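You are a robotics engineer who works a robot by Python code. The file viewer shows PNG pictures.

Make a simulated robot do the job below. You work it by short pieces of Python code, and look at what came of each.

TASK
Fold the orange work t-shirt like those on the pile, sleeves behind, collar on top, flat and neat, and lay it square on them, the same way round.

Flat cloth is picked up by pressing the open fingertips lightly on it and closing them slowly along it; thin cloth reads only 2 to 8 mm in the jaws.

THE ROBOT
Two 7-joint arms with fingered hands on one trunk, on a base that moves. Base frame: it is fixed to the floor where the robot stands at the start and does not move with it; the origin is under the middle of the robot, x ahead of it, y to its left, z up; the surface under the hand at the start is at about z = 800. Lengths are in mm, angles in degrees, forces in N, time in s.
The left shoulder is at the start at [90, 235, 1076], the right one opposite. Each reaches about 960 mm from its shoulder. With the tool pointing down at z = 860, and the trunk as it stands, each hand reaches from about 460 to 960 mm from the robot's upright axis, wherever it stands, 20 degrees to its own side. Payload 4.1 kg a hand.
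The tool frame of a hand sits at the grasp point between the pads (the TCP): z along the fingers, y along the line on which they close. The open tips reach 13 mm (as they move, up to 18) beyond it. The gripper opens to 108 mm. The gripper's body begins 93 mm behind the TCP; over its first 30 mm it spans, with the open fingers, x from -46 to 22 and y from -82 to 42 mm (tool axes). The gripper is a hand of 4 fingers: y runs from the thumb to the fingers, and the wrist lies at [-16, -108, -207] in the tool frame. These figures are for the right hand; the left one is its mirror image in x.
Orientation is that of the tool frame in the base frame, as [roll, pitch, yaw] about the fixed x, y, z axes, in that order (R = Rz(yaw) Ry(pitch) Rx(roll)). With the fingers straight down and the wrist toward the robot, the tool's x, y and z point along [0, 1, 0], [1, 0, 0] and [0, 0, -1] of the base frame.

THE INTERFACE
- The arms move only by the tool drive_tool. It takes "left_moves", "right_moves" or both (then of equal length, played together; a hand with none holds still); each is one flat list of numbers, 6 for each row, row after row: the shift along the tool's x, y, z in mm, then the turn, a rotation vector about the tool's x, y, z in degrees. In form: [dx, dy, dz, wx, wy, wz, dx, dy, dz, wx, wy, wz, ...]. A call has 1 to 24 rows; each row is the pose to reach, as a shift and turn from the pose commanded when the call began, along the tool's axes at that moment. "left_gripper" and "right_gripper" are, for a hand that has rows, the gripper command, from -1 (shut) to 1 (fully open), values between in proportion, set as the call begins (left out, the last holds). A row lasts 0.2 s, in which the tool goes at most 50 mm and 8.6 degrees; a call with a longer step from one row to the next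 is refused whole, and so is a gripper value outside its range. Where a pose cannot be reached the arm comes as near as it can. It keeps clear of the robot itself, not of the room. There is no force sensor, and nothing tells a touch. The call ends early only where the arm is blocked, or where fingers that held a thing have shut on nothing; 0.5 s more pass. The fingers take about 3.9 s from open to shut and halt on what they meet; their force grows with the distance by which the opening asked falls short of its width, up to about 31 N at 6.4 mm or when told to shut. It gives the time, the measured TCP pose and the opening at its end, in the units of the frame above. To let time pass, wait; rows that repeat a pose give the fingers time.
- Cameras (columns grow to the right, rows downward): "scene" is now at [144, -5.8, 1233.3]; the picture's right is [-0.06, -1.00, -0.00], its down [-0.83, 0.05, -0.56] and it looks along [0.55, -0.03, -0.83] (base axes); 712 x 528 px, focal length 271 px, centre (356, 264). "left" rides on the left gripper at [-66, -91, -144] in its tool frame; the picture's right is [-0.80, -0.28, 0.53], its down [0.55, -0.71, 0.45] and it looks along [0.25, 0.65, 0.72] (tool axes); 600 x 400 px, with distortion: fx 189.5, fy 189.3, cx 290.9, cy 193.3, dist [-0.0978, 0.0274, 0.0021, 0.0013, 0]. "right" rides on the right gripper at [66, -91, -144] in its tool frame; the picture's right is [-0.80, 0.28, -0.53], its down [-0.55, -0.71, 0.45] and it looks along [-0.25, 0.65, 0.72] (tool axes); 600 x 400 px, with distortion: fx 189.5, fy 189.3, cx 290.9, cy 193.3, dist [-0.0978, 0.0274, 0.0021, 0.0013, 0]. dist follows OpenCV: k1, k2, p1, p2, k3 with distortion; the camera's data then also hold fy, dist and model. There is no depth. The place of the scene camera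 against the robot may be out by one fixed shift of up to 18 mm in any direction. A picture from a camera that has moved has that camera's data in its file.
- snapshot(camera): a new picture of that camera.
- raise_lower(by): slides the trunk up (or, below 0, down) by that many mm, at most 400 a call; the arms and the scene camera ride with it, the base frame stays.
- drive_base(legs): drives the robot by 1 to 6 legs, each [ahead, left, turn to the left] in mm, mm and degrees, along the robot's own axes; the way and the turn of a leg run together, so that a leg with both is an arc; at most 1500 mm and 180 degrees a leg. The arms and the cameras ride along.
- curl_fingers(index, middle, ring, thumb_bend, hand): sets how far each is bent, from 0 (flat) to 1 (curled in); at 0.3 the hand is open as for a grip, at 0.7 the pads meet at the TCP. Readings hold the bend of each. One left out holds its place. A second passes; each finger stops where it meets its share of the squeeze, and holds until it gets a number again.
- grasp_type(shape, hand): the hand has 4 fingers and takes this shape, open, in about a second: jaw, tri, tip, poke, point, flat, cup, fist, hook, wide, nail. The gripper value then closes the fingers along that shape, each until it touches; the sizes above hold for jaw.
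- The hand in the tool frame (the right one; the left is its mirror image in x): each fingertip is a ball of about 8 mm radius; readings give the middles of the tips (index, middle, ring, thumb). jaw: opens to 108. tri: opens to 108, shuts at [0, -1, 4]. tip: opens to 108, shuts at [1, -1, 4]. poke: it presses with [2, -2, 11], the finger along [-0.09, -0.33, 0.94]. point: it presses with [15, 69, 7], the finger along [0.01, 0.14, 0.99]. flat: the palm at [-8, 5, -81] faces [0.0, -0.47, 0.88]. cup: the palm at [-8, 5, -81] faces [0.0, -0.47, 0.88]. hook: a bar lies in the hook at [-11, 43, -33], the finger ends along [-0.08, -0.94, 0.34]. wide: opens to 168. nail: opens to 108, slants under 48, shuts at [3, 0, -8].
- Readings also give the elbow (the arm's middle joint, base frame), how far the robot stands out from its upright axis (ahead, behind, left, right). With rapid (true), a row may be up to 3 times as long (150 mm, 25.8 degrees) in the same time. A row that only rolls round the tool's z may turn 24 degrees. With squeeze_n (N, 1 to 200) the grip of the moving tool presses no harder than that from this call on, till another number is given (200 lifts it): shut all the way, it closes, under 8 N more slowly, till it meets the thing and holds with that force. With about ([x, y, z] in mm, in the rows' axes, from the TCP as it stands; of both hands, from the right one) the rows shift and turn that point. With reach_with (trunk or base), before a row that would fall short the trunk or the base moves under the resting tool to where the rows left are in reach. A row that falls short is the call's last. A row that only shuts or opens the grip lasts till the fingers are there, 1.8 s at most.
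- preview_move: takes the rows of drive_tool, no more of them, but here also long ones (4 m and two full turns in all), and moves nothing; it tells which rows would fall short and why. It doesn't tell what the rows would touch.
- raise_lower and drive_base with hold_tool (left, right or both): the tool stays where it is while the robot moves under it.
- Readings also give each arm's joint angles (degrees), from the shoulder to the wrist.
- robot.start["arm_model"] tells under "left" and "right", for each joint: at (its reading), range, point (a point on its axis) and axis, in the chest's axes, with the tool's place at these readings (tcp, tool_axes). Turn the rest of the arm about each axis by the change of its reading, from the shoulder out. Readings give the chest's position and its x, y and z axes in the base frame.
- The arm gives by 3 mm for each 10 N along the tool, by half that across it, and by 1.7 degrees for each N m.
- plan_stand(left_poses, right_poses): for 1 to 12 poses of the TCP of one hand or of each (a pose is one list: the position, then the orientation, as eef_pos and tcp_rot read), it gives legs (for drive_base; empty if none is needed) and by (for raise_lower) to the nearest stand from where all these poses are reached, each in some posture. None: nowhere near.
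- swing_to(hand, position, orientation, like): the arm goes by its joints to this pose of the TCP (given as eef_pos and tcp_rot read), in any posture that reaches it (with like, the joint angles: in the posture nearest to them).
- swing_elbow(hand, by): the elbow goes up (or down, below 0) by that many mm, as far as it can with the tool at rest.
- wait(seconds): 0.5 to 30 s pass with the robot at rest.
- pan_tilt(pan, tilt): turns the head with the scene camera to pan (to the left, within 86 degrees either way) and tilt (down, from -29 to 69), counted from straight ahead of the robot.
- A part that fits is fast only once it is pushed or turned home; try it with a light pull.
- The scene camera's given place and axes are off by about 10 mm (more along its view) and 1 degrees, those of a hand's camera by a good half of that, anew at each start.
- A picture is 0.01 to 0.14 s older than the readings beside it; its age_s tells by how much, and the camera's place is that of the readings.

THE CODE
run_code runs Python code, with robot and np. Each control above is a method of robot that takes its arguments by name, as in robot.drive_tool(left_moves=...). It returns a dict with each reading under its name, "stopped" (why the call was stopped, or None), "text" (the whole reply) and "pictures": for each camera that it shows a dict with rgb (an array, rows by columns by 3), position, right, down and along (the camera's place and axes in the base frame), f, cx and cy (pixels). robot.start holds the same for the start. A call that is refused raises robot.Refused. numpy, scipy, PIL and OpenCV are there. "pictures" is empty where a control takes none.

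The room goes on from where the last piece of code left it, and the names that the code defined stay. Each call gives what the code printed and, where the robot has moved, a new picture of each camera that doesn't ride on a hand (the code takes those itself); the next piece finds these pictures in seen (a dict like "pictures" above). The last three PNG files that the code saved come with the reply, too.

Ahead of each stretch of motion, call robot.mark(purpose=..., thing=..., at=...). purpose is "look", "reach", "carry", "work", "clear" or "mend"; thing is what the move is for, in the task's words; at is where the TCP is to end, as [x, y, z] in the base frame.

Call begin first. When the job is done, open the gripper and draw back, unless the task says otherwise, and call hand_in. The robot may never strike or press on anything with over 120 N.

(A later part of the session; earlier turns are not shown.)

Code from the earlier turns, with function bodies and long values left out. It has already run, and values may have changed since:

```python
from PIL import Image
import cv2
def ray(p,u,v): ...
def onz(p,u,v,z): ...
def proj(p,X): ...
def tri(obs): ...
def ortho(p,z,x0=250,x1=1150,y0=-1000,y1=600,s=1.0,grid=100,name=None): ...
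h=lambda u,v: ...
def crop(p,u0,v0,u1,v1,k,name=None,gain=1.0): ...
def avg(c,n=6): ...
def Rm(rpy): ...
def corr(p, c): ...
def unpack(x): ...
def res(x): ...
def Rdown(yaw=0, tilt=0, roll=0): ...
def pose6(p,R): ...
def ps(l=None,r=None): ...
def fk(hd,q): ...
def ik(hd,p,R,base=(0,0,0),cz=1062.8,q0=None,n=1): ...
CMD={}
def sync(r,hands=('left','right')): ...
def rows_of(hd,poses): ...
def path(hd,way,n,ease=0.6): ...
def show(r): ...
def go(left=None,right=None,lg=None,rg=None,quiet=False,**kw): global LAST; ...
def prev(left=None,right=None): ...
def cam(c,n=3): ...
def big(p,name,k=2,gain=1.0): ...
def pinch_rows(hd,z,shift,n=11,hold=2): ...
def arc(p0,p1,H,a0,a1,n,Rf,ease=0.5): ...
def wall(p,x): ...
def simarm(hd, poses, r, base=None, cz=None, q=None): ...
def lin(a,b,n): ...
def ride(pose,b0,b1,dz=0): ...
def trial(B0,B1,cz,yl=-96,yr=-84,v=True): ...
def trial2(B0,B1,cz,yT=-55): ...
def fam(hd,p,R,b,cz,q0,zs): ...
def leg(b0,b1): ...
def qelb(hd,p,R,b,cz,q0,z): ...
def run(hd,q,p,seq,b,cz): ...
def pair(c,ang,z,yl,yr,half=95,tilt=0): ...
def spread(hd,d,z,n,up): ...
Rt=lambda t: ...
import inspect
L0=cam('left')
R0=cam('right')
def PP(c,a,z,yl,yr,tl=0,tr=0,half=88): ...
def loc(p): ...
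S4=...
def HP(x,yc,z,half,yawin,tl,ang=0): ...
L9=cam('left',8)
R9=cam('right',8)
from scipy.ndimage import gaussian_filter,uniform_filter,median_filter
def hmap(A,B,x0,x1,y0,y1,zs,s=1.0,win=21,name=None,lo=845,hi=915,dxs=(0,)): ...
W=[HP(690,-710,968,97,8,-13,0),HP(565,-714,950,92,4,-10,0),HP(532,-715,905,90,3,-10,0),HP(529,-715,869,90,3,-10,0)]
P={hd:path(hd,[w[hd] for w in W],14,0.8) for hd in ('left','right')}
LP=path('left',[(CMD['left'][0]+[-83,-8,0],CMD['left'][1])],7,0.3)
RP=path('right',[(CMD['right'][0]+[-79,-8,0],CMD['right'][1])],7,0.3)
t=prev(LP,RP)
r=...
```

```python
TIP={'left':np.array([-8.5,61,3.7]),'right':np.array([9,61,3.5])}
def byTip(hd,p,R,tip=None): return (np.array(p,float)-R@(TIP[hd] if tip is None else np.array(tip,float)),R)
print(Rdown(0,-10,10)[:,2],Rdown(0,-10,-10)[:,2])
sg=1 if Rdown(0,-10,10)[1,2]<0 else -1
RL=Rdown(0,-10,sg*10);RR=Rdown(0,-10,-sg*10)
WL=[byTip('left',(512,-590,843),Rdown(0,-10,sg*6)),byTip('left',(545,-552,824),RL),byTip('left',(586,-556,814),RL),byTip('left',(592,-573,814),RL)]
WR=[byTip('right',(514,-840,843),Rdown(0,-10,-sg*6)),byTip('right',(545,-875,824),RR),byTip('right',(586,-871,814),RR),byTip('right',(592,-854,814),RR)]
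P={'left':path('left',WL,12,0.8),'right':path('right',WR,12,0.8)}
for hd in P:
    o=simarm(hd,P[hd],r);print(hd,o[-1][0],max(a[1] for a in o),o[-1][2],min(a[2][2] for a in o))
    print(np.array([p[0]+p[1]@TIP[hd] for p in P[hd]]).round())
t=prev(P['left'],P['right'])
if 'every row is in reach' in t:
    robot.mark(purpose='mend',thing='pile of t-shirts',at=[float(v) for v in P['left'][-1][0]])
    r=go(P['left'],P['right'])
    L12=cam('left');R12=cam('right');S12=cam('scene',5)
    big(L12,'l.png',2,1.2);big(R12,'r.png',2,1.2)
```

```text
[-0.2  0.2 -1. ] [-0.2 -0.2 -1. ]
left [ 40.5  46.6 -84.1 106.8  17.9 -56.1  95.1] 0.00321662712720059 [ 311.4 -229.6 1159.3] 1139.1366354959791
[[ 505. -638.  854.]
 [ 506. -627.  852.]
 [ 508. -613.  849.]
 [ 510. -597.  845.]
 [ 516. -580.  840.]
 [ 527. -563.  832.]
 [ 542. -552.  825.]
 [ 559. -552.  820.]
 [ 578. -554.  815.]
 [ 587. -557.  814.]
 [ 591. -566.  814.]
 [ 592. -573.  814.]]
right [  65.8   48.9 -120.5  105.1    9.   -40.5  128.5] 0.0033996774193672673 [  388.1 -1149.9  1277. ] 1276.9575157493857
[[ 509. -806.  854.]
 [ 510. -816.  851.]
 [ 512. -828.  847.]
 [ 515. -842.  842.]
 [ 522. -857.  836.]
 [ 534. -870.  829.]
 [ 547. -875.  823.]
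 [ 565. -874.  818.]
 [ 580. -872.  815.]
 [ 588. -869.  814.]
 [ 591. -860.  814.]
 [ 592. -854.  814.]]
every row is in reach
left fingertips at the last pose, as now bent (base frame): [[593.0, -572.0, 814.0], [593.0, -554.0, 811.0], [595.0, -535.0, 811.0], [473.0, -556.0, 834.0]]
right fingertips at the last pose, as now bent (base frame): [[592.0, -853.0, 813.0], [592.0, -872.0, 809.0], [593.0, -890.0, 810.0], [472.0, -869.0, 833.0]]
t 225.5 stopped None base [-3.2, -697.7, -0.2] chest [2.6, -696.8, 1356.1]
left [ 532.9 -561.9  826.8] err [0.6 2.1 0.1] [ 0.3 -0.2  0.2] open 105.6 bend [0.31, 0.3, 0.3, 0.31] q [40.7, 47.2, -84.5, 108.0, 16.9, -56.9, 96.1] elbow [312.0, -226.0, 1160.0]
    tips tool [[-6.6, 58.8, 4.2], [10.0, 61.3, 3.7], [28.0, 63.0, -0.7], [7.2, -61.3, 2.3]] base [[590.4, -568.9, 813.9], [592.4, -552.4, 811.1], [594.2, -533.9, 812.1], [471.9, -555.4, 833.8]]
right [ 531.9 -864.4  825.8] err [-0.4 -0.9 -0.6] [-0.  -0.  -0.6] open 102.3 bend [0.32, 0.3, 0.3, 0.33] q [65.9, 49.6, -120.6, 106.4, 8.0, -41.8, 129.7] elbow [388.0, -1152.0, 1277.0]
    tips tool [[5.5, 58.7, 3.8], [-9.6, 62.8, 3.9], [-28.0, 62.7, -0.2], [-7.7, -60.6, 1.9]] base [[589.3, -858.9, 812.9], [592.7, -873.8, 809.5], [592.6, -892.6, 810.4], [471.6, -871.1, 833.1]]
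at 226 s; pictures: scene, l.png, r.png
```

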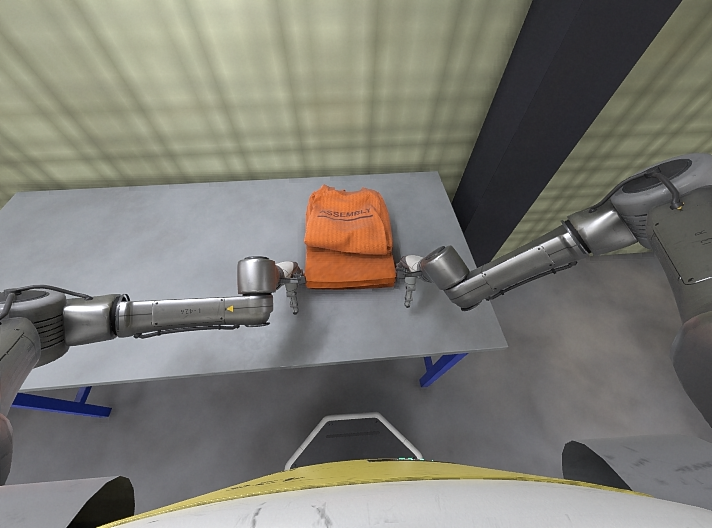

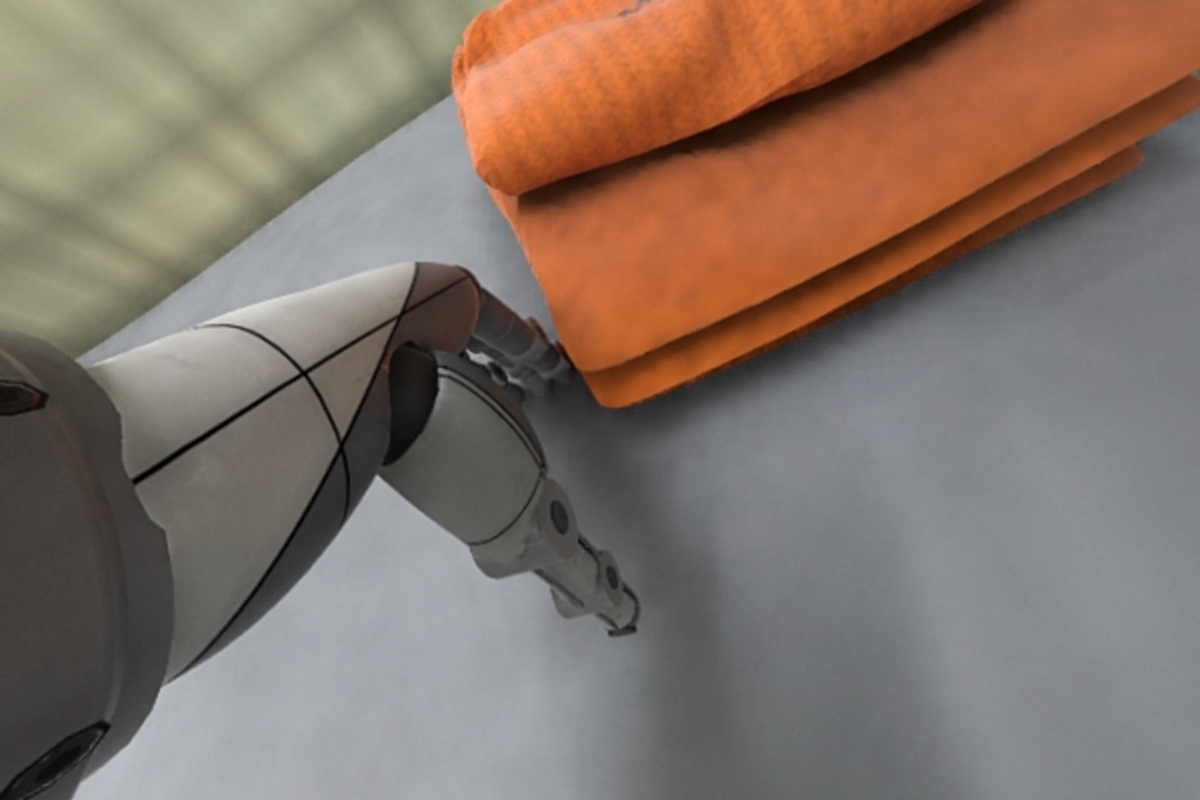

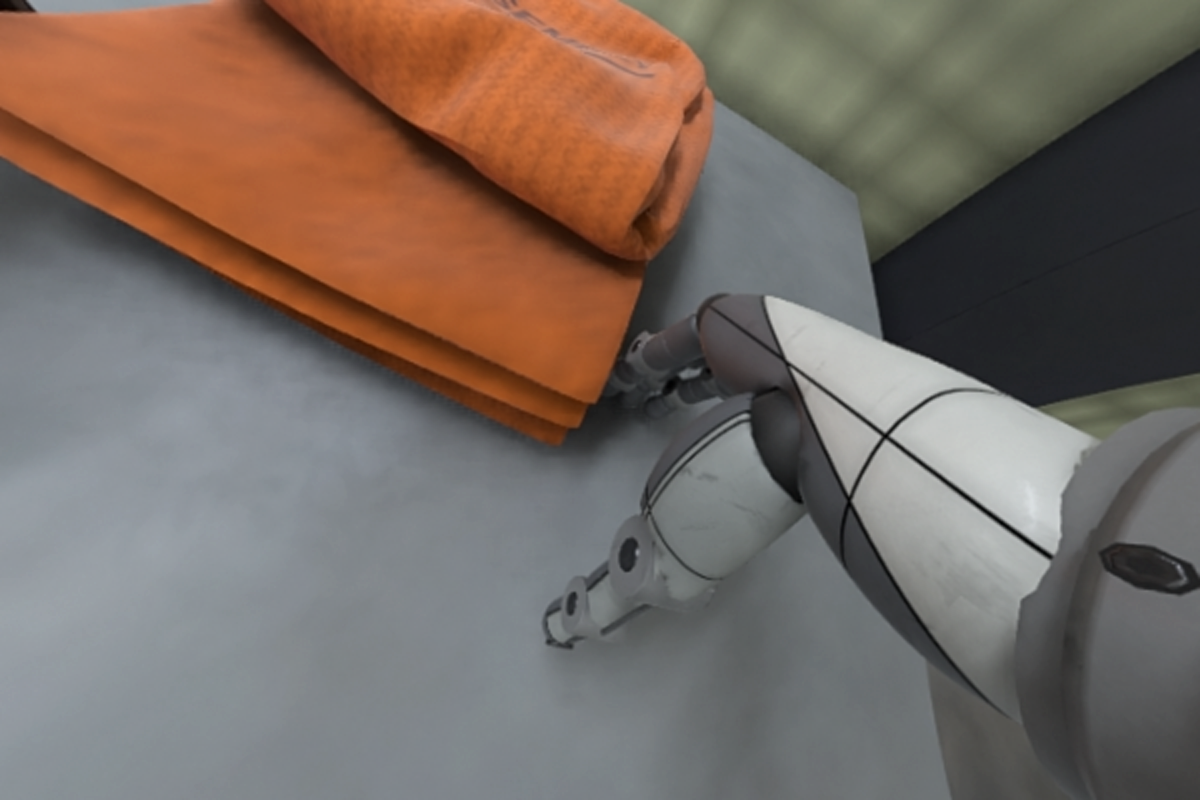

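```python
pl,Rl=CMD['left'];pr,Rr=CMD['right']
LP=[(pl+d,Rl) for d in ([0,-3,0.5],[-7,-4,0.5],[-16,-5,0.5],[-25,-6,0.5])]
RP=[(pr+d,Rr) for d in ([0,3,1],[-7,2.5,1],[-16,1.5,1],[-24,0.5,1])]
robot.mark(purpose='mend',thing='pile of t-shirts',at=[float(v) for v in LP[-1][0]])
r=go(LP,RP)
L13=cam('left');R13=cam('right');S13=cam('scene',5)
a=ortho(S12,852,420,980,-920,-520,1.6,50);b_=ortho(S13,852,420,980,-920,-520,1.6,50)
Image.fromarray(np.clip(np.hstack([a,b_])*1.15,0,255).astype(np.uint8)).save('h.png')
big(R13,'r.png',2,1.2)
```

```text
t 226.9 stopped None base [-3.1, -697.7, -0.2] chest [3.3, -696.5, 1356.0]
left [ 509.3 -564.8  826.6] err [ 2.   5.2 -0.6] [ 0.6 -0.2  1. ] open 104.2 bend [0.3, 0.3, 0.3, 0.31] q [38.5, 47.3, -84.5, 111.3, 14.0, -60.4, 98.1] elbow [301.0, -222.0, 1152.0]
    tips tool [[-7.4, 62.1, 2.3], [10.4, 62.0, 4.4], [28.0, 63.0, -0.7], [7.7, -61.8, 1.4]] base [[570.5, -571.3, 815.0], [569.2, -554.1, 810.1], [570.2, -535.9, 812.1], [447.8, -558.6, 834.5]]
right [ 510.  -865.6  826.3] err [ 1.7 -2.6 -1.1] [-0.2 -0.3 -1.3] open 102.1 bend [0.35, 0.3, 0.3, 0.33] q [64.9, 50.5, -121.3, 109.8, 5.5, -45.3, 131.6] elbow [383.0, -1159.0, 1274.0]
    tips tool [[7.4, 54.7, 5.2], [-9.6, 62.8, 3.9], [-28.0, 62.7, -0.2], [-7.7, -60.6, 1.9]] base [[563.5, -858.7, 813.3], [570.8, -875.8, 810.4], [570.4, -894.6, 811.3], [449.6, -871.5, 833.3]]
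at 227 s; pictures: scene, h.png, r.png
```

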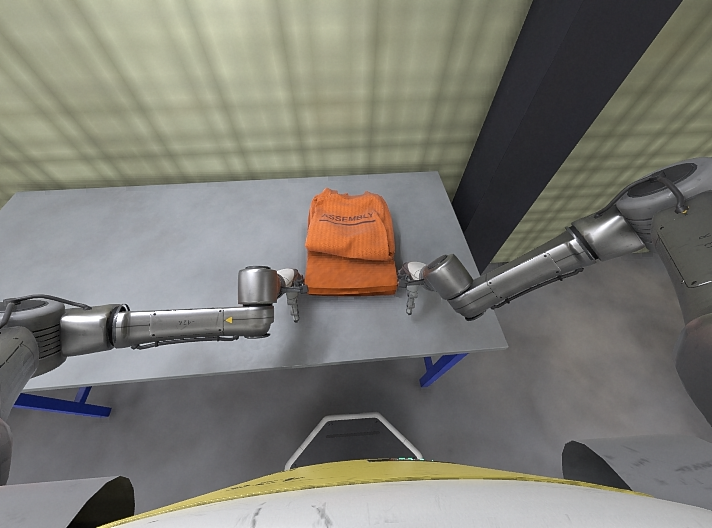

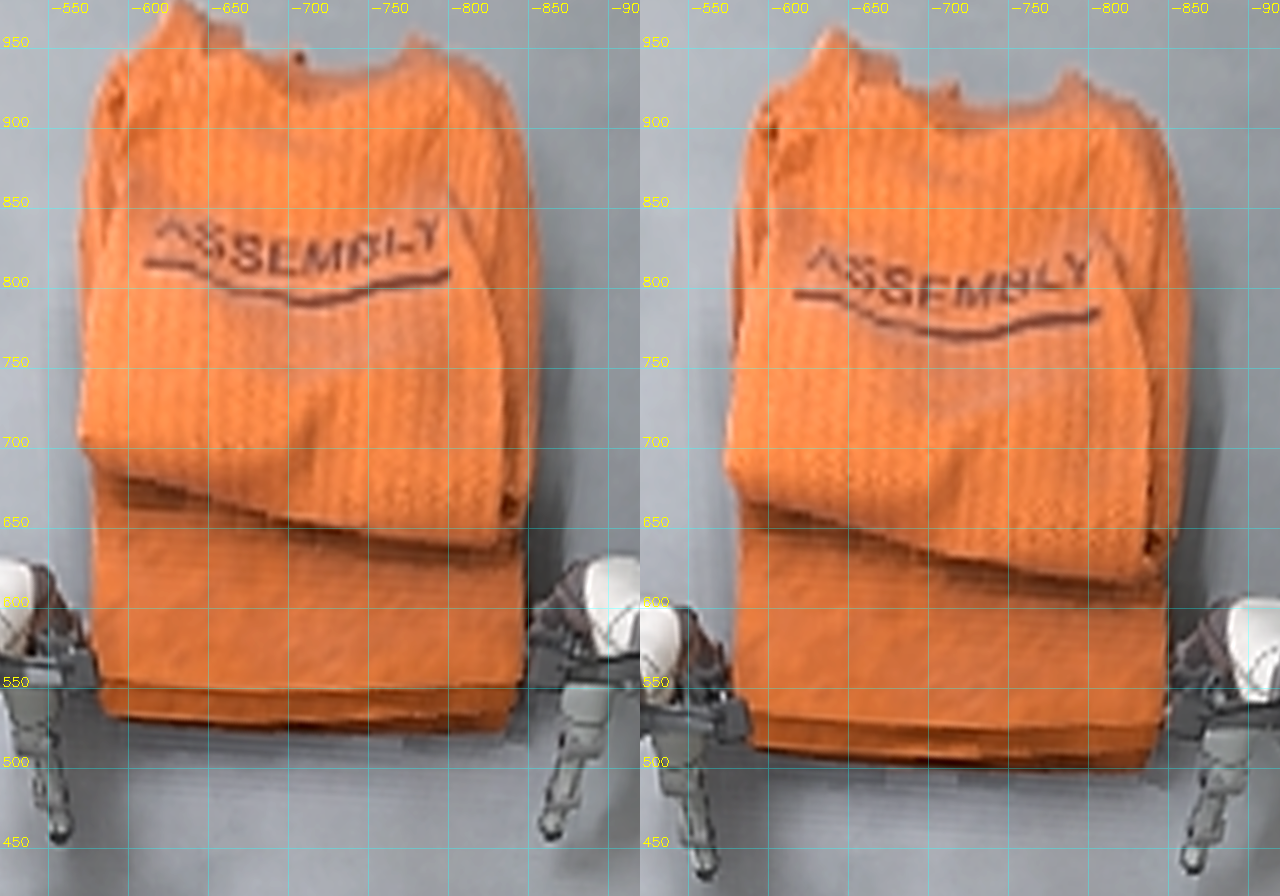

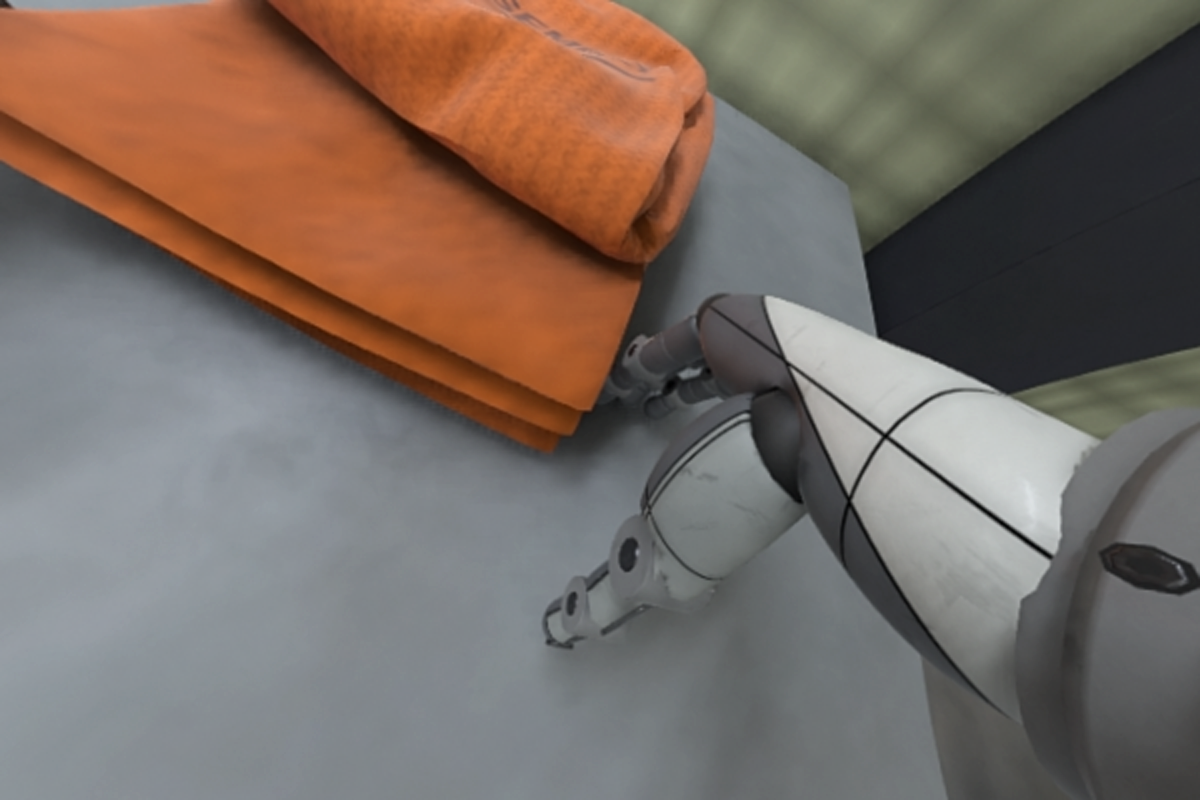

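```python
pl,Rl=CMD['left'];pr,Rr=CMD['right']
LP=path('left',[(pl+[-63,-6,0],Rl)],6,0.3);RP=path('right',[(pr+[-49,-7,0],Rr)],6,0.3)
t=prev(LP,RP)
if 'every row is in reach' in t:
    robot.mark(purpose='mend',thing='pile of t-shirts',at=[float(v) for v in LP[-1][0]])
    r=go(LP,RP)
    L14=cam('left');R14=cam('right');S14=cam('scene',6)
    a=ortho(S4,852,420,920,-920,-520,1.8,50);b_=ortho(S14,852,420,920,-920,-520,1.8,50)
    Image.fromarray(np.clip(np.hstack([a,b_])*1.15,0,255).astype(np.uint8)).save('h.png')
    big(R14,'r.png',2,1.2);big(L14,'l.png',2,1.2)
```

```text
every row is in reach
left fingertips at the last pose, as now bent (base frame): [[506.0, -583.0, 814.0], [506.0, -566.0, 811.0], [507.0, -547.0, 811.0], [385.0, -568.0, 834.0]]
right fingertips at the last pose, as now bent (base frame): [[510.0, -860.0, 813.0], [519.0, -878.0, 810.0], [520.0, -897.0, 811.0], [398.0, -876.0, 834.0]]
t 229.1 stopped None base [-3.1, -697.7, -0.2] chest [2.5, -697.0, 1357.7]
left [ 446.8 -570.8  826.7] err [ 2.5  5.2 -0.5] [ 0.8 -0.4  1. ] open 104.0 bend [0.35, 0.3, 0.3, 0.31] q [33.0, 48.1, -86.1, 118.4, 6.2, -66.0, 101.5] elbow [271.0, -212.0, 1136.0]
    tips tool [[-8.0, 52.4, 5.4], [10.4, 62.0, 4.4], [28.0, 63.0, -0.7], [7.0, -60.7, 1.7]] base [[498.0, -578.5, 814.0], [506.7, -560.0, 810.5], [507.7, -541.8, 812.5], [386.4, -565.4, 834.0]]
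right [ 460.9 -873.7  825.9] err [ 1.6 -3.7 -1.5] [-0.3 -0.2 -1.5] open 101.8 bend [0.34, 0.3, 0.3, 0.33] q [60.6, 53.2, -121.1, 115.7, 0.2, -50.8, 132.4] elbow [361.0, -1179.0, 1263.0]
    tips tool [[7.9, 56.2, 5.8], [-9.6, 62.8, 3.9], [-28.0, 62.7, -0.2], [-7.7, -60.6, 1.9]] base [[515.8, -866.4, 812.1], [521.6, -884.1, 809.9], [521.2, -903.0, 810.8], [400.5, -879.4, 833.0]]
at 229 s; pictures: scene, h.png, r.png, l.png
```

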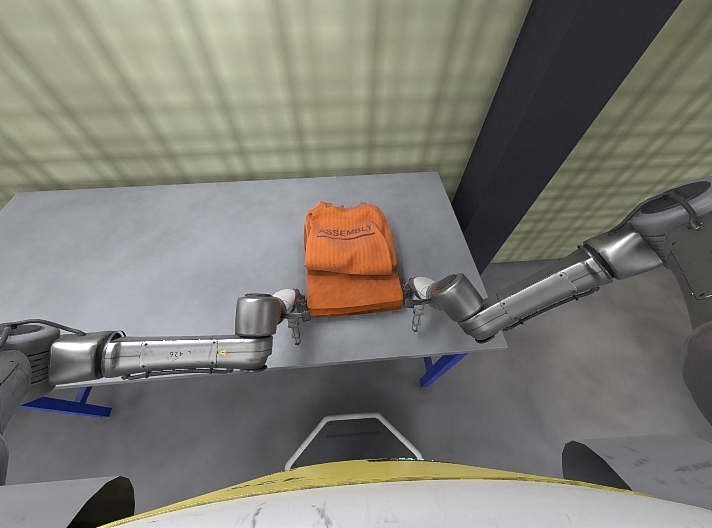

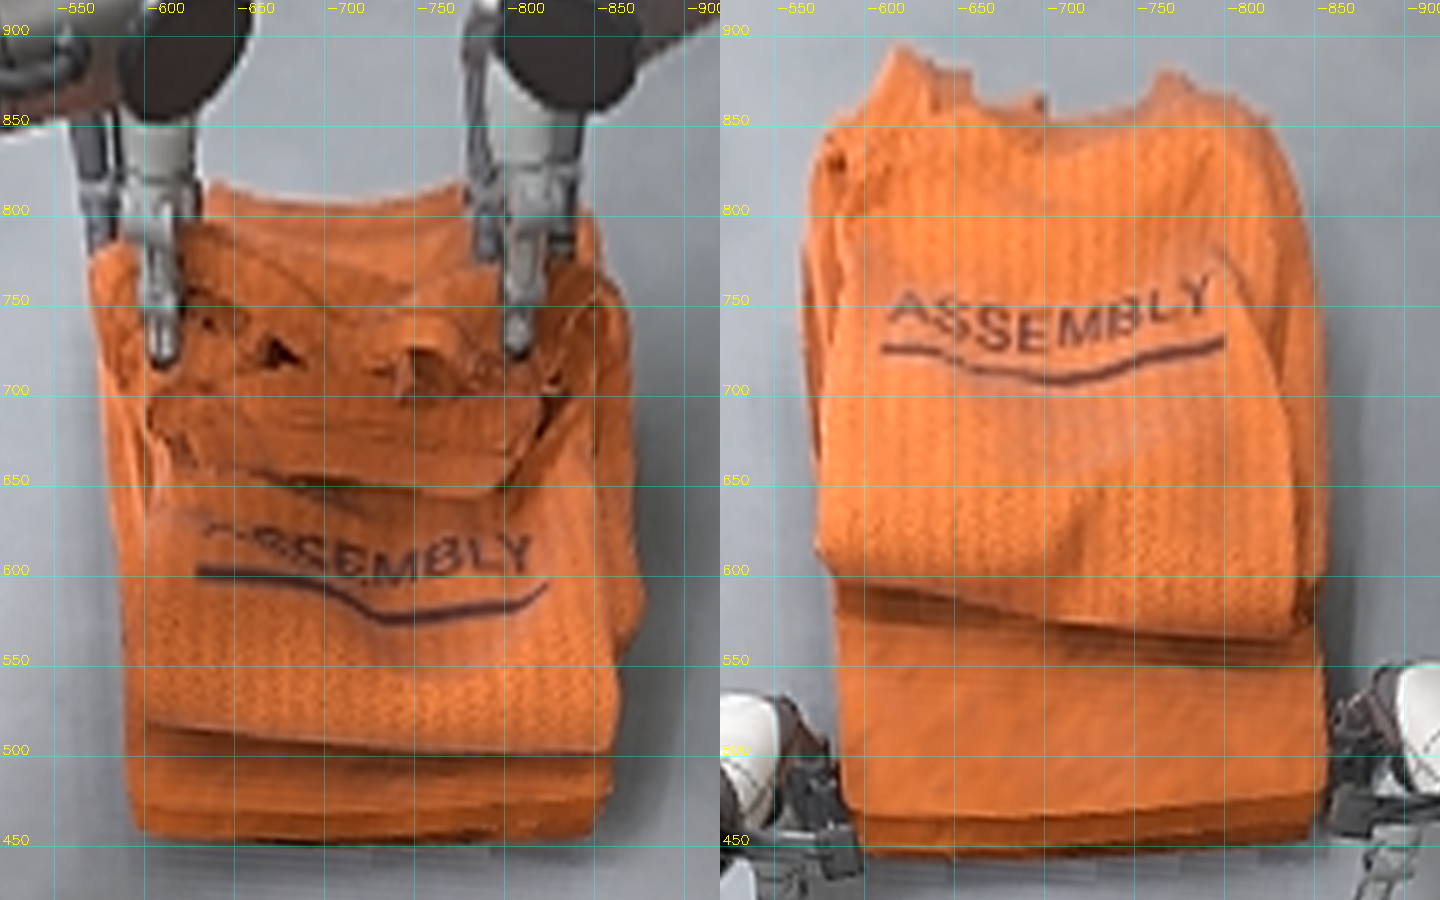

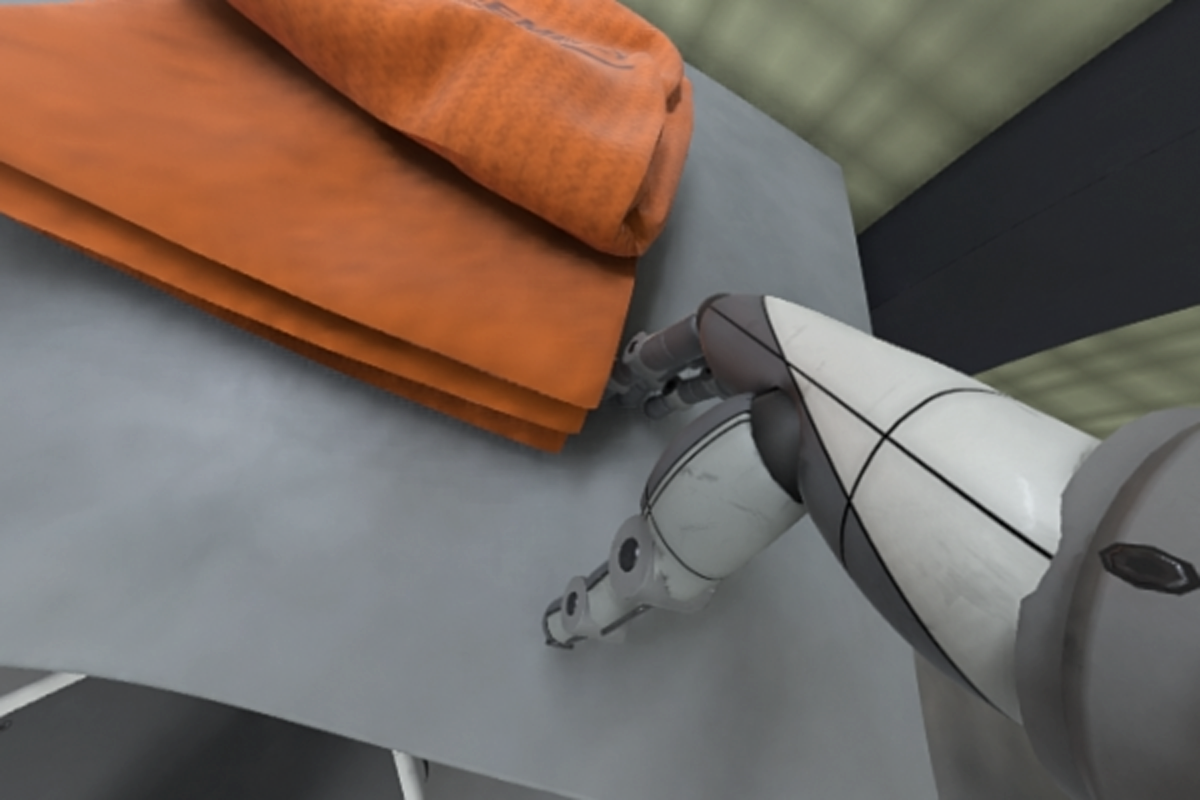

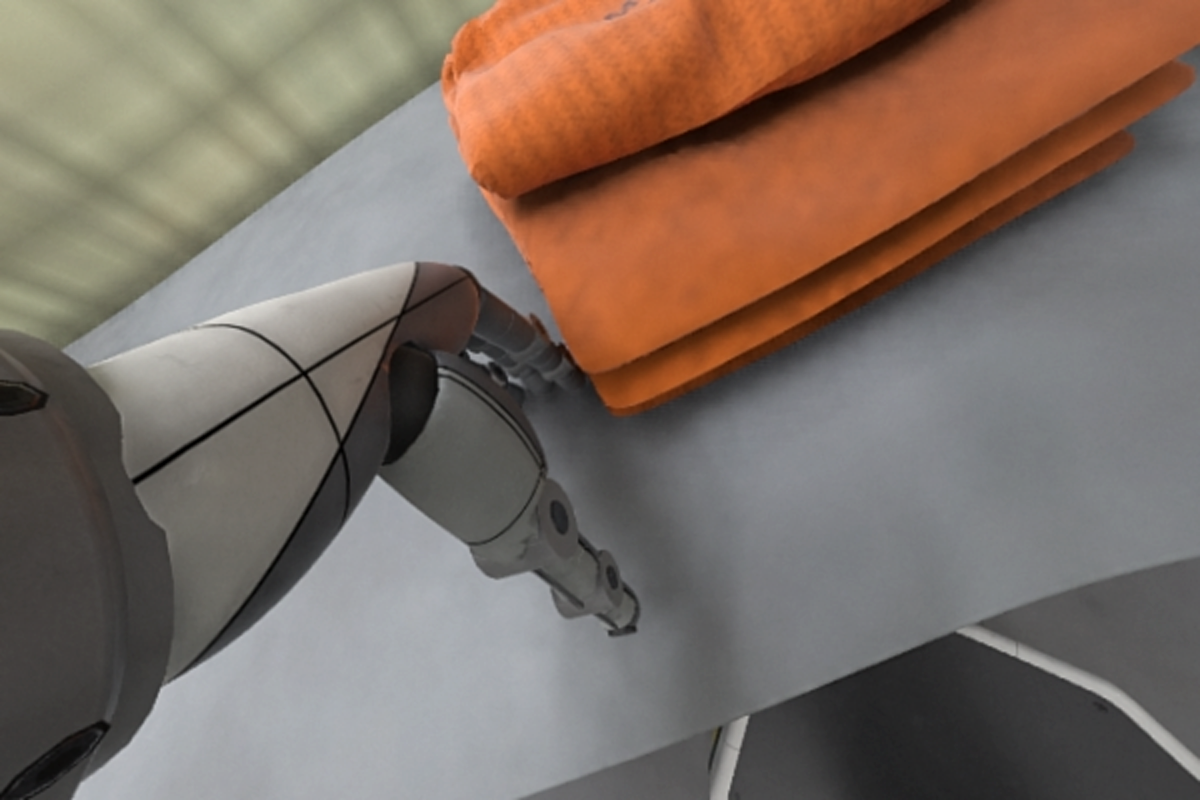

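```python
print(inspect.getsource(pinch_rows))
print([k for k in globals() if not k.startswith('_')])
a=ortho(L14,875,450,760,-900,-540,1.8,50);b_=ortho(R14,875,450,760,-900,-540,1.8,50);c_=ortho(S14,875,450,760,-900,-540,1.8,50)
Image.fromarray(np.clip(np.hstack([a,b_,c_])*1.15,0,255).astype(np.uint8)).save('h.png')
print(L14['position'],R14['position'])
```

```text
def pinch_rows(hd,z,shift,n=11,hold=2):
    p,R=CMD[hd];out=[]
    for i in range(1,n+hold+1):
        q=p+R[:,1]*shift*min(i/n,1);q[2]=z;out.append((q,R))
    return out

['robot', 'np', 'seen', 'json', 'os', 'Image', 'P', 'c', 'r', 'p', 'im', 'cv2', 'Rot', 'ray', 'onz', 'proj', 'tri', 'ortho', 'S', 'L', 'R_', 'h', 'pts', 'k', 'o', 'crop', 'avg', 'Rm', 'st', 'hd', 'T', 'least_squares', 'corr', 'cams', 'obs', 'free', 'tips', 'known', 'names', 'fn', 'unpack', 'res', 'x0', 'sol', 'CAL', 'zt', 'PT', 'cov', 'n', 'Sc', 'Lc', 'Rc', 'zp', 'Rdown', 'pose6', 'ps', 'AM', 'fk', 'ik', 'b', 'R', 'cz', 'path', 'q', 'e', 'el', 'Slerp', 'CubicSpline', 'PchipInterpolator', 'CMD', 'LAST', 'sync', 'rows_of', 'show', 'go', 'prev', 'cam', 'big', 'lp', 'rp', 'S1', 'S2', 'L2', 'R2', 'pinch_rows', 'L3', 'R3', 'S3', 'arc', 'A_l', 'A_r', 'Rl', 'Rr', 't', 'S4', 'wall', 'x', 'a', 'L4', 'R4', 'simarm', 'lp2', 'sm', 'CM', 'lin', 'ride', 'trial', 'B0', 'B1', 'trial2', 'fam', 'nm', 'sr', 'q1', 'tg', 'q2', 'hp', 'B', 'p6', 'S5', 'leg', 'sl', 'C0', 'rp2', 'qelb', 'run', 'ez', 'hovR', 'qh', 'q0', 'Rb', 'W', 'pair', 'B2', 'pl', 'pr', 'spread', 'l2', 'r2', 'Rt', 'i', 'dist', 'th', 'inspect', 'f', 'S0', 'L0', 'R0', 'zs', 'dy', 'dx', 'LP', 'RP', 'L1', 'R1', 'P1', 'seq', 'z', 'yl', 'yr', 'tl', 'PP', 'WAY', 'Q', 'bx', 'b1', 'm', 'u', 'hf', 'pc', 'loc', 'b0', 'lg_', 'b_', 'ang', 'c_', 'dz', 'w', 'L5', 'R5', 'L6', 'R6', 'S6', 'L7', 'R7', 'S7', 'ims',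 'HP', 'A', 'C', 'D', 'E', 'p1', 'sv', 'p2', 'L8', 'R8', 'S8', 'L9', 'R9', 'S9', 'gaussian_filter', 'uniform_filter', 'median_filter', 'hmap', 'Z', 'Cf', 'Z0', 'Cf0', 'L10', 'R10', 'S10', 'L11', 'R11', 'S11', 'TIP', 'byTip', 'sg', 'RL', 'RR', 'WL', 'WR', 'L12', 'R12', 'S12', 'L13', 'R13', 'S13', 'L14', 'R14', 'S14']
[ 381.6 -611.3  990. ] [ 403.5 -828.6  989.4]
at 229 s; pictures: h.png
```

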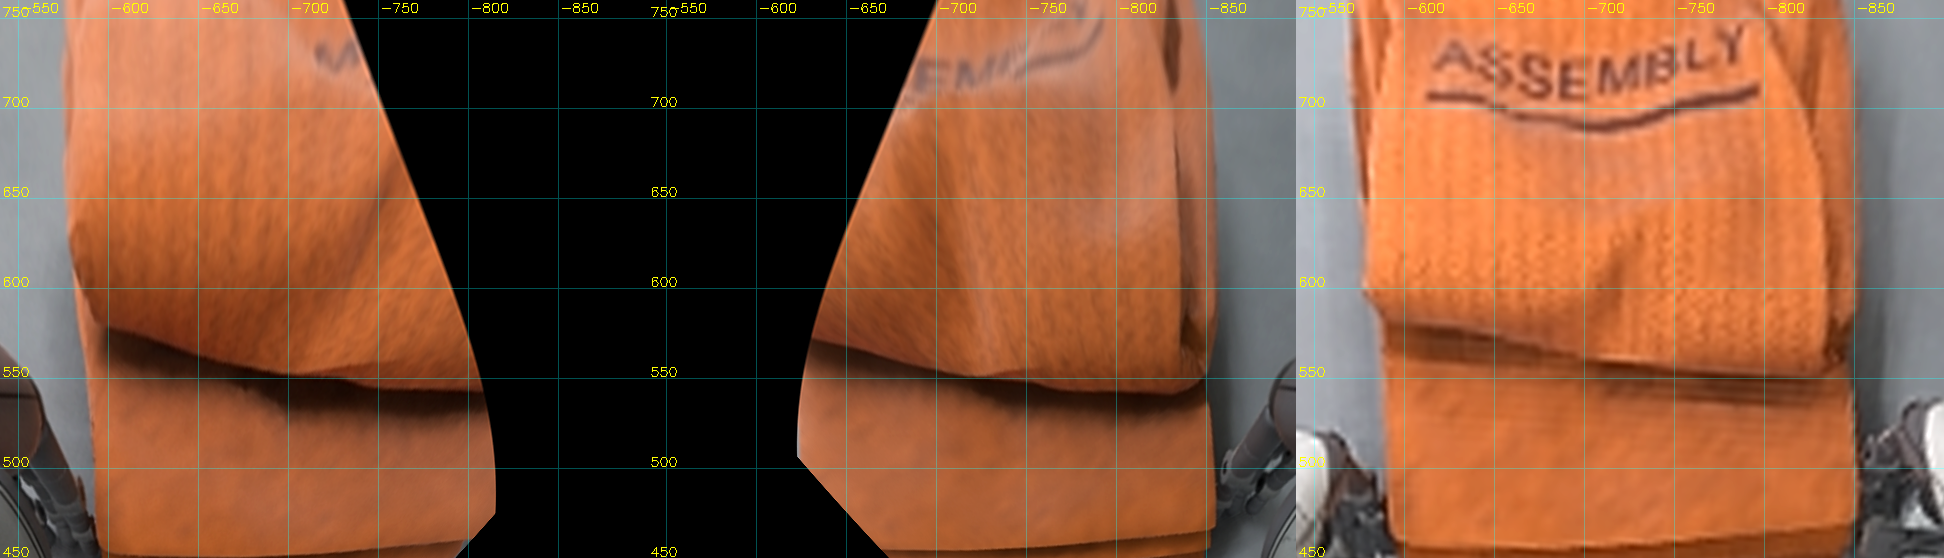

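```python
pl,Rl=CMD['left'];pr,Rr=CMD['right']
RLp=Rdown(-8,7);RRp=Rdown(-1,7)
WL=[(pl+[0,22,8],Rl),(pl+[20,24,60],Rdown(-2,-5,sg*7)),(np.array([520,-595,928]),Rdown(-6,4,sg*2)),(np.array([556,-622,922]),RLp)]
WR=[(pr+[0,-20,8],Rr),(pr+[20,-22,60],Rdown(0,-5,-sg*7)),(np.array([532,-838,928]),Rdown(-1,4,-sg*2)),(np.array([566,-799,922]),RRp)]
P={'left':path('left',WL,13,0.6),'right':path('right',WR,13,0.6)}
for hd in P:
    o=simarm(hd,P[hd],r);print(hd,o[-1][0],max(a[1] for a in o),o[-1][2],min(a[2][2] for a in o))
print(np.array([p[0]+p[1]@TIP['left'] for p in P['left']]).round())
t=prev(P['left'],P['right'])
if 'every row is in reach' in t:
    robot.mark(purpose='reach',thing='orange work t-shirt',at=[float(v) for v in P['left'][-1][0]])
    r=go(P['left'],P['right'],0.2,0.2)
    L15=cam('left',5);R15=cam('right',5);S15=cam('scene',5)
    Z,Cf=hmap(L15,R15,450,860,-890,-540,np.arange(830,930,2),name='h.png',dxs=(0,1.5,3))
    big(R15,'r.png',2,1.2);big(L15,'l.png',2,1.2)
```

```text
left [ 46.7  41.9 -86.2 115.5   3.4 -73.2  93.1] 0.0017970874246923364 [ 347.9 -263.2 1169.4] 1143.8291019628077
right [  73.5   41.6 -118.   115.8    9.7  -71.1  127.9] 0.0028560579443438283 [  426.9 -1094.6  1302.8] 1269.6812662754417
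[[ 504. -575.  817.]
 [ 504. -564.  821.]
 [ 506. -563.  832.]
 [ 512. -562.  852.]
 [ 521. -563.  874.]
 [ 532. -566.  890.]
 [ 545. -576.  906.]
 [ 560. -591.  919.]
 [ 574. -605.  927.]
 [ 587. -616.  929.]
 [ 599. -625.  929.]
 [ 608. -633.  928.]
 [ 615. -639.  926.]]
every row is in reach
left fingertips at the last pose, as now bent (base frame): [[609.0, -637.0, 922.0], [620.0, -620.0, 926.0], [623.0, -602.0, 930.0], [498.0, -606.0, 912.0]]
right fingertips at the last pose, as now bent (base frame): [[621.0, -791.0, 923.0], [628.0, -810.0, 925.0], [628.0, -828.0, 929.0], [506.0, -804.0, 912.0]]
t 232.3 stopped None base [-3.1, -697.7, -0.2] chest [3.7, -696.7, 1356.7]
left [ 556.6 -621.8  921.9] err [ 0.6  0.2 -0.1] [ 0.2 -0.  -0.3] open 65.1 bend [0.46, 0.46, 0.46, 0.46] q [47.2, 42.1, -86.8, 116.7, 3.0, -74.2, 93.5] elbow [351.0, -261.0, 1170.0]
    tips tool [[-9.4, 39.6, 4.2], [9.5, 39.3, 3.6], [28.6, 40.8, 1.1], [4.1, -40.5, 3.8]] base [[594.6, -636.9, 922.5], [597.0, -618.1, 923.1], [600.9, -599.4, 925.9], [517.9, -612.0, 913.2]]
right [ 566.  -797.9  921. ] err [ 0.   1.1 -1. ] [0.2 0.3 0. ] open 64.5 bend [0.46, 0.46, 0.46, 0.46] q [74.3, 41.8, -118.8, 117.0, 9.5, -71.7, 128.9] elbow [430.0, -1094.0, 1305.0]
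    tips tool [[8.7, 40.0, 3.9], [-10.4, 39.6, 3.6], [-28.0, 40.7, -0.4], [-3.7, -41.4, 3.2]] base [[606.3, -789.9, 921.8], [605.6, -809.0, 922.0], [605.9, -826.6, 926.0], [525.2, -800.9, 913.0]]
at 232 s; pictures: scene, h.png, r.png, l.png
```

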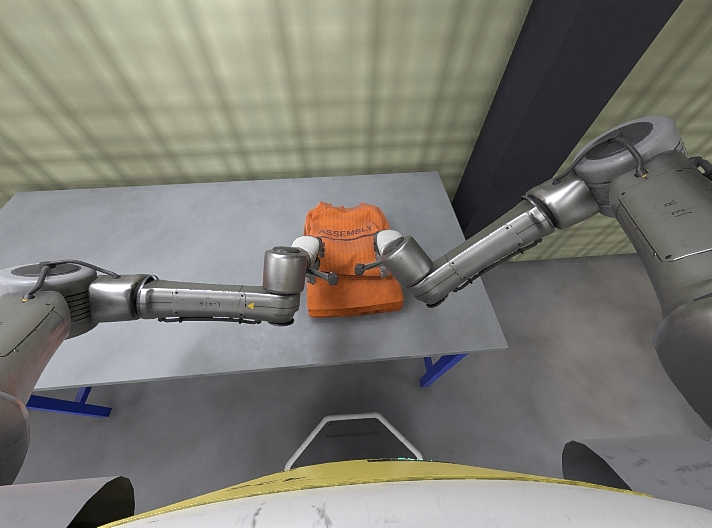

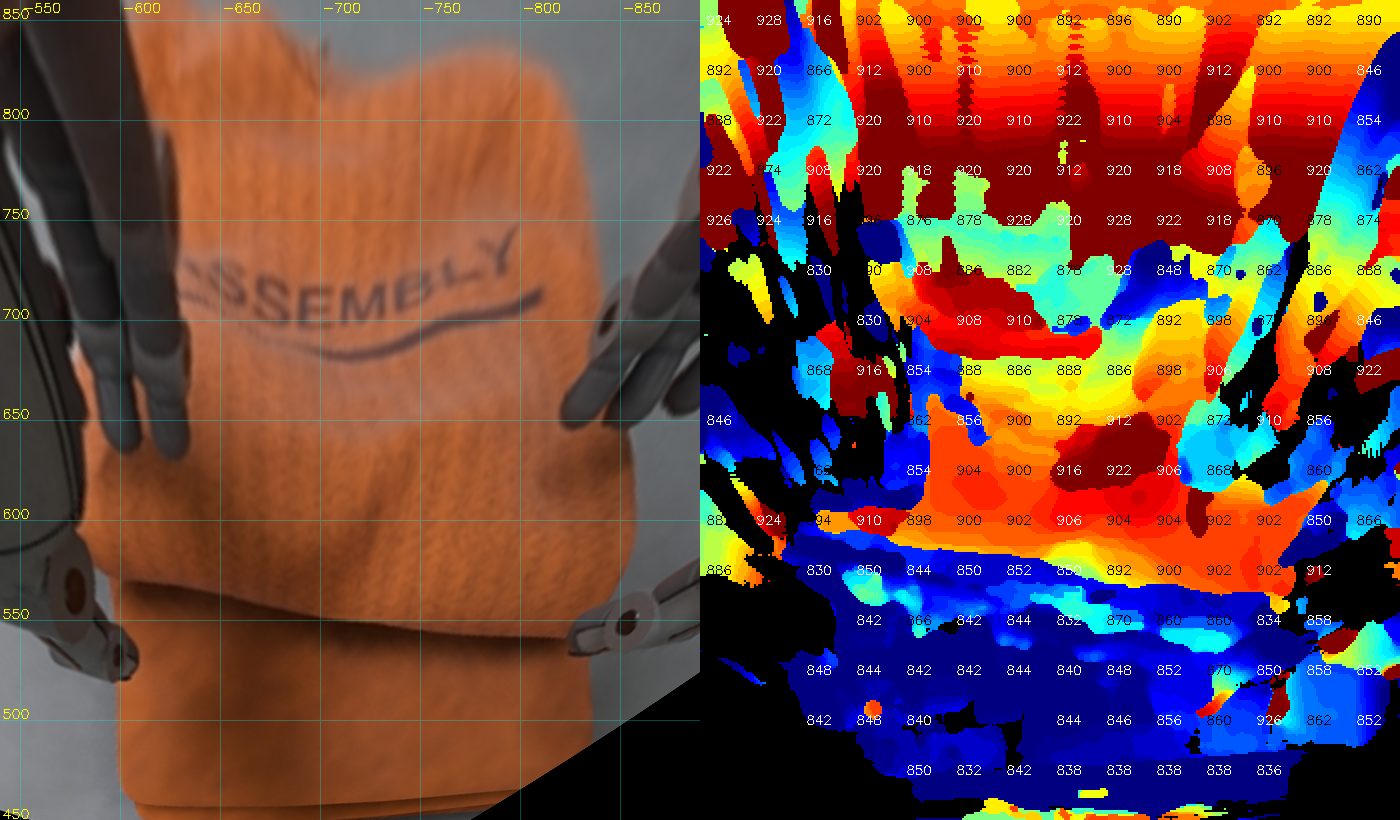

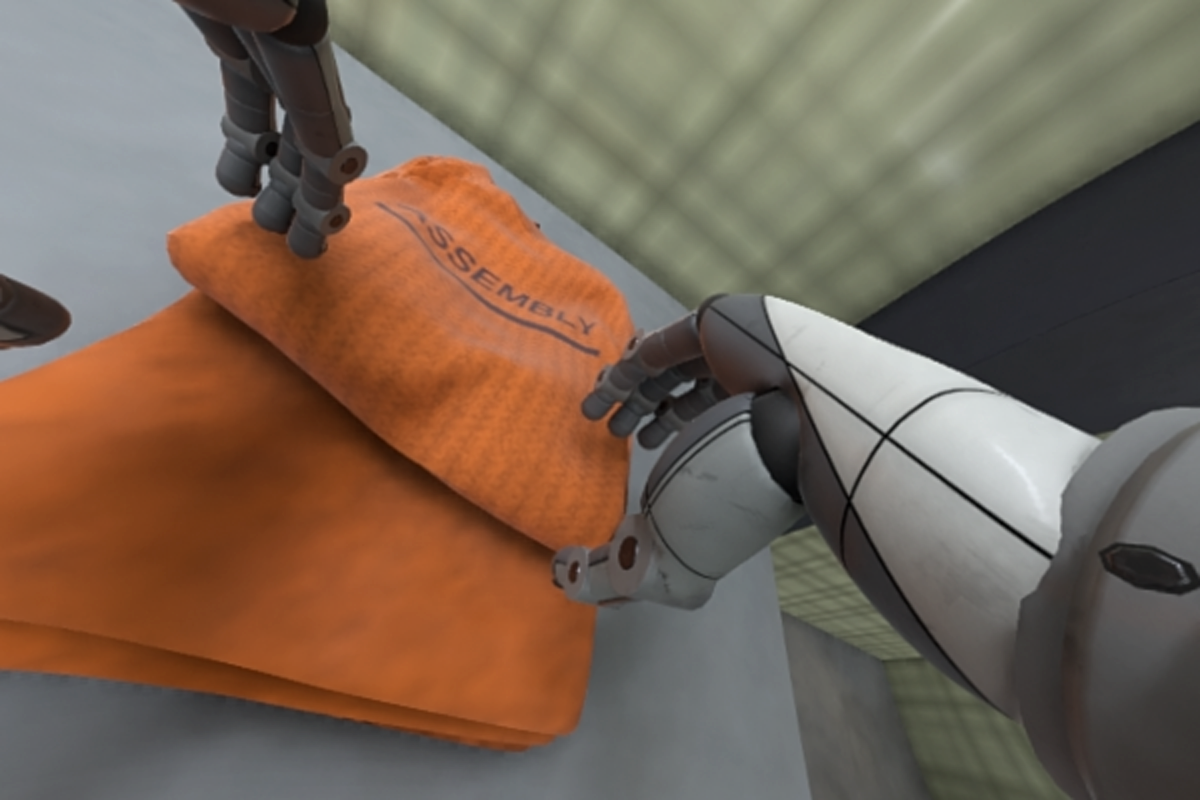

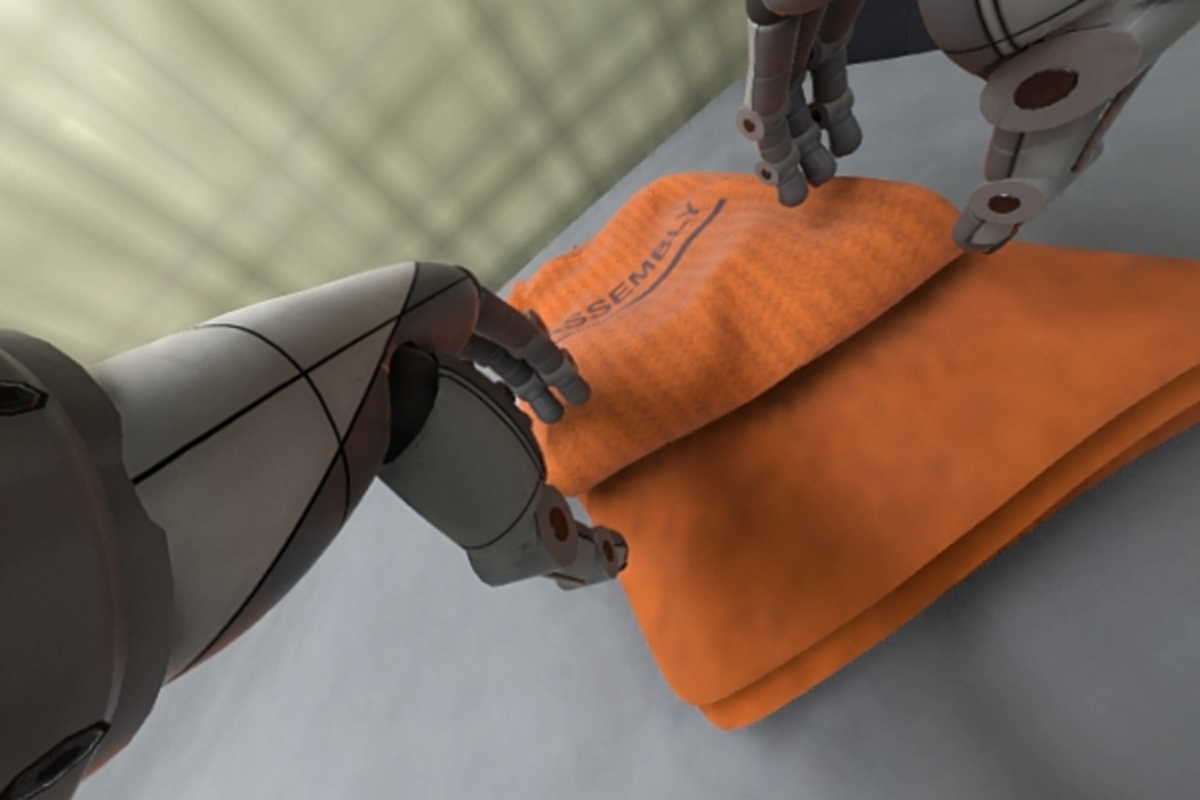

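```python
FT={'left':np.array([0,39.5,4]),'right':np.array([0,40,3.8])}
RLp=Rdown(-7,8);RRp=Rdown(-1,8)
WL=[byTip('left',(598,-627,906),RLp,FT['left']),byTip('left',(612,-628,888),RLp,FT['left']),byTip('left',(622,-629,873),RLp,FT['left'])]
WR=[byTip('right',(607,-799,906),RRp,FT['right']),byTip('right',(593,-799,888),RRp,FT['right']),byTip('right',(584,-799,873),RRp,FT['right'])]
P={'left':path('left',WL,6,0.5),'right':path('right',WR,6,0.5)}
t=prev(P['left'],P['right'])
if 'every row is in reach' in t:
    robot.mark(purpose='reach',thing='orange work t-shirt',at=[float(v) for v in P['left'][-1][0]])
    r=go(P['left'],P['right'])
    L16=cam('left',4);R16=cam('right',4);S16=cam('scene',5)
    big(R16,'r.png',2,1.2);big(L16,'l.png',2,1.2);crop(S16,290,195,420,325,8,'s.png',1.15)
```

```text
every row is in reach
left fingertips at the last pose, as now bent (base frame): [[623.0, -637.0, 873.0], [625.0, -618.0, 873.0], [628.0, -600.0, 877.0], [546.0, -614.0, 863.0]]
right fingertips at the last pose, as now bent (base frame): [[584.0, -789.0, 872.0], [584.0, -808.0, 872.0], [584.0, -826.0, 876.0], [503.0, -801.0, 862.0]]
t 233.9 stopped None base [-3.2, -697.7, -0.2] chest [1.3, -696.5, 1357.1]
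left [ 582.3 -623.8  875.1] err [-0.3  0.4  3.6] [ 0.1 -0.4 -0.3] open 64.0 bend [0.47, 0.47, 0.46, 0.46] q [44.8, 38.4, -87.1, 105.6, -1.1, -67.5, 94.8] elbow [345.0, -279.0, 1147.0]
    tips tool [[-9.1, 39.2, 3.7], [10.2, 39.6, 3.6], [28.6, 40.8, 1.1], [4.1, -40.5, 3.8]] base [[620.1, -637.8, 877.1], [623.0, -618.7, 877.4], [626.1, -600.6, 880.1], [543.6, -614.7, 865.4]]
right [ 543.7 -796.5  873. ] err [-0.2  1.8  1.8] [0.2 0.1 0.1] open 64.9 bend [0.45, 0.46, 0.46, 0.47] q [68.7, 38.4, -120.9, 112.7, 3.3, -73.3, 132.1] elbow [423.0, -1085.0, 1262.0]
    tips tool [[9.3, 41.2, 2.8], [-9.1, 40.9, 3.8], [-28.0, 40.7, -0.4], [-3.9, -40.2, 3.7]] base [[585.0, -787.9, 875.9], [584.6, -806.2, 874.8], [583.5, -825.1, 878.9], [504.3, -799.7, 863.8]]
at 234 s; pictures: scene, r.png, l.png, s.png
```

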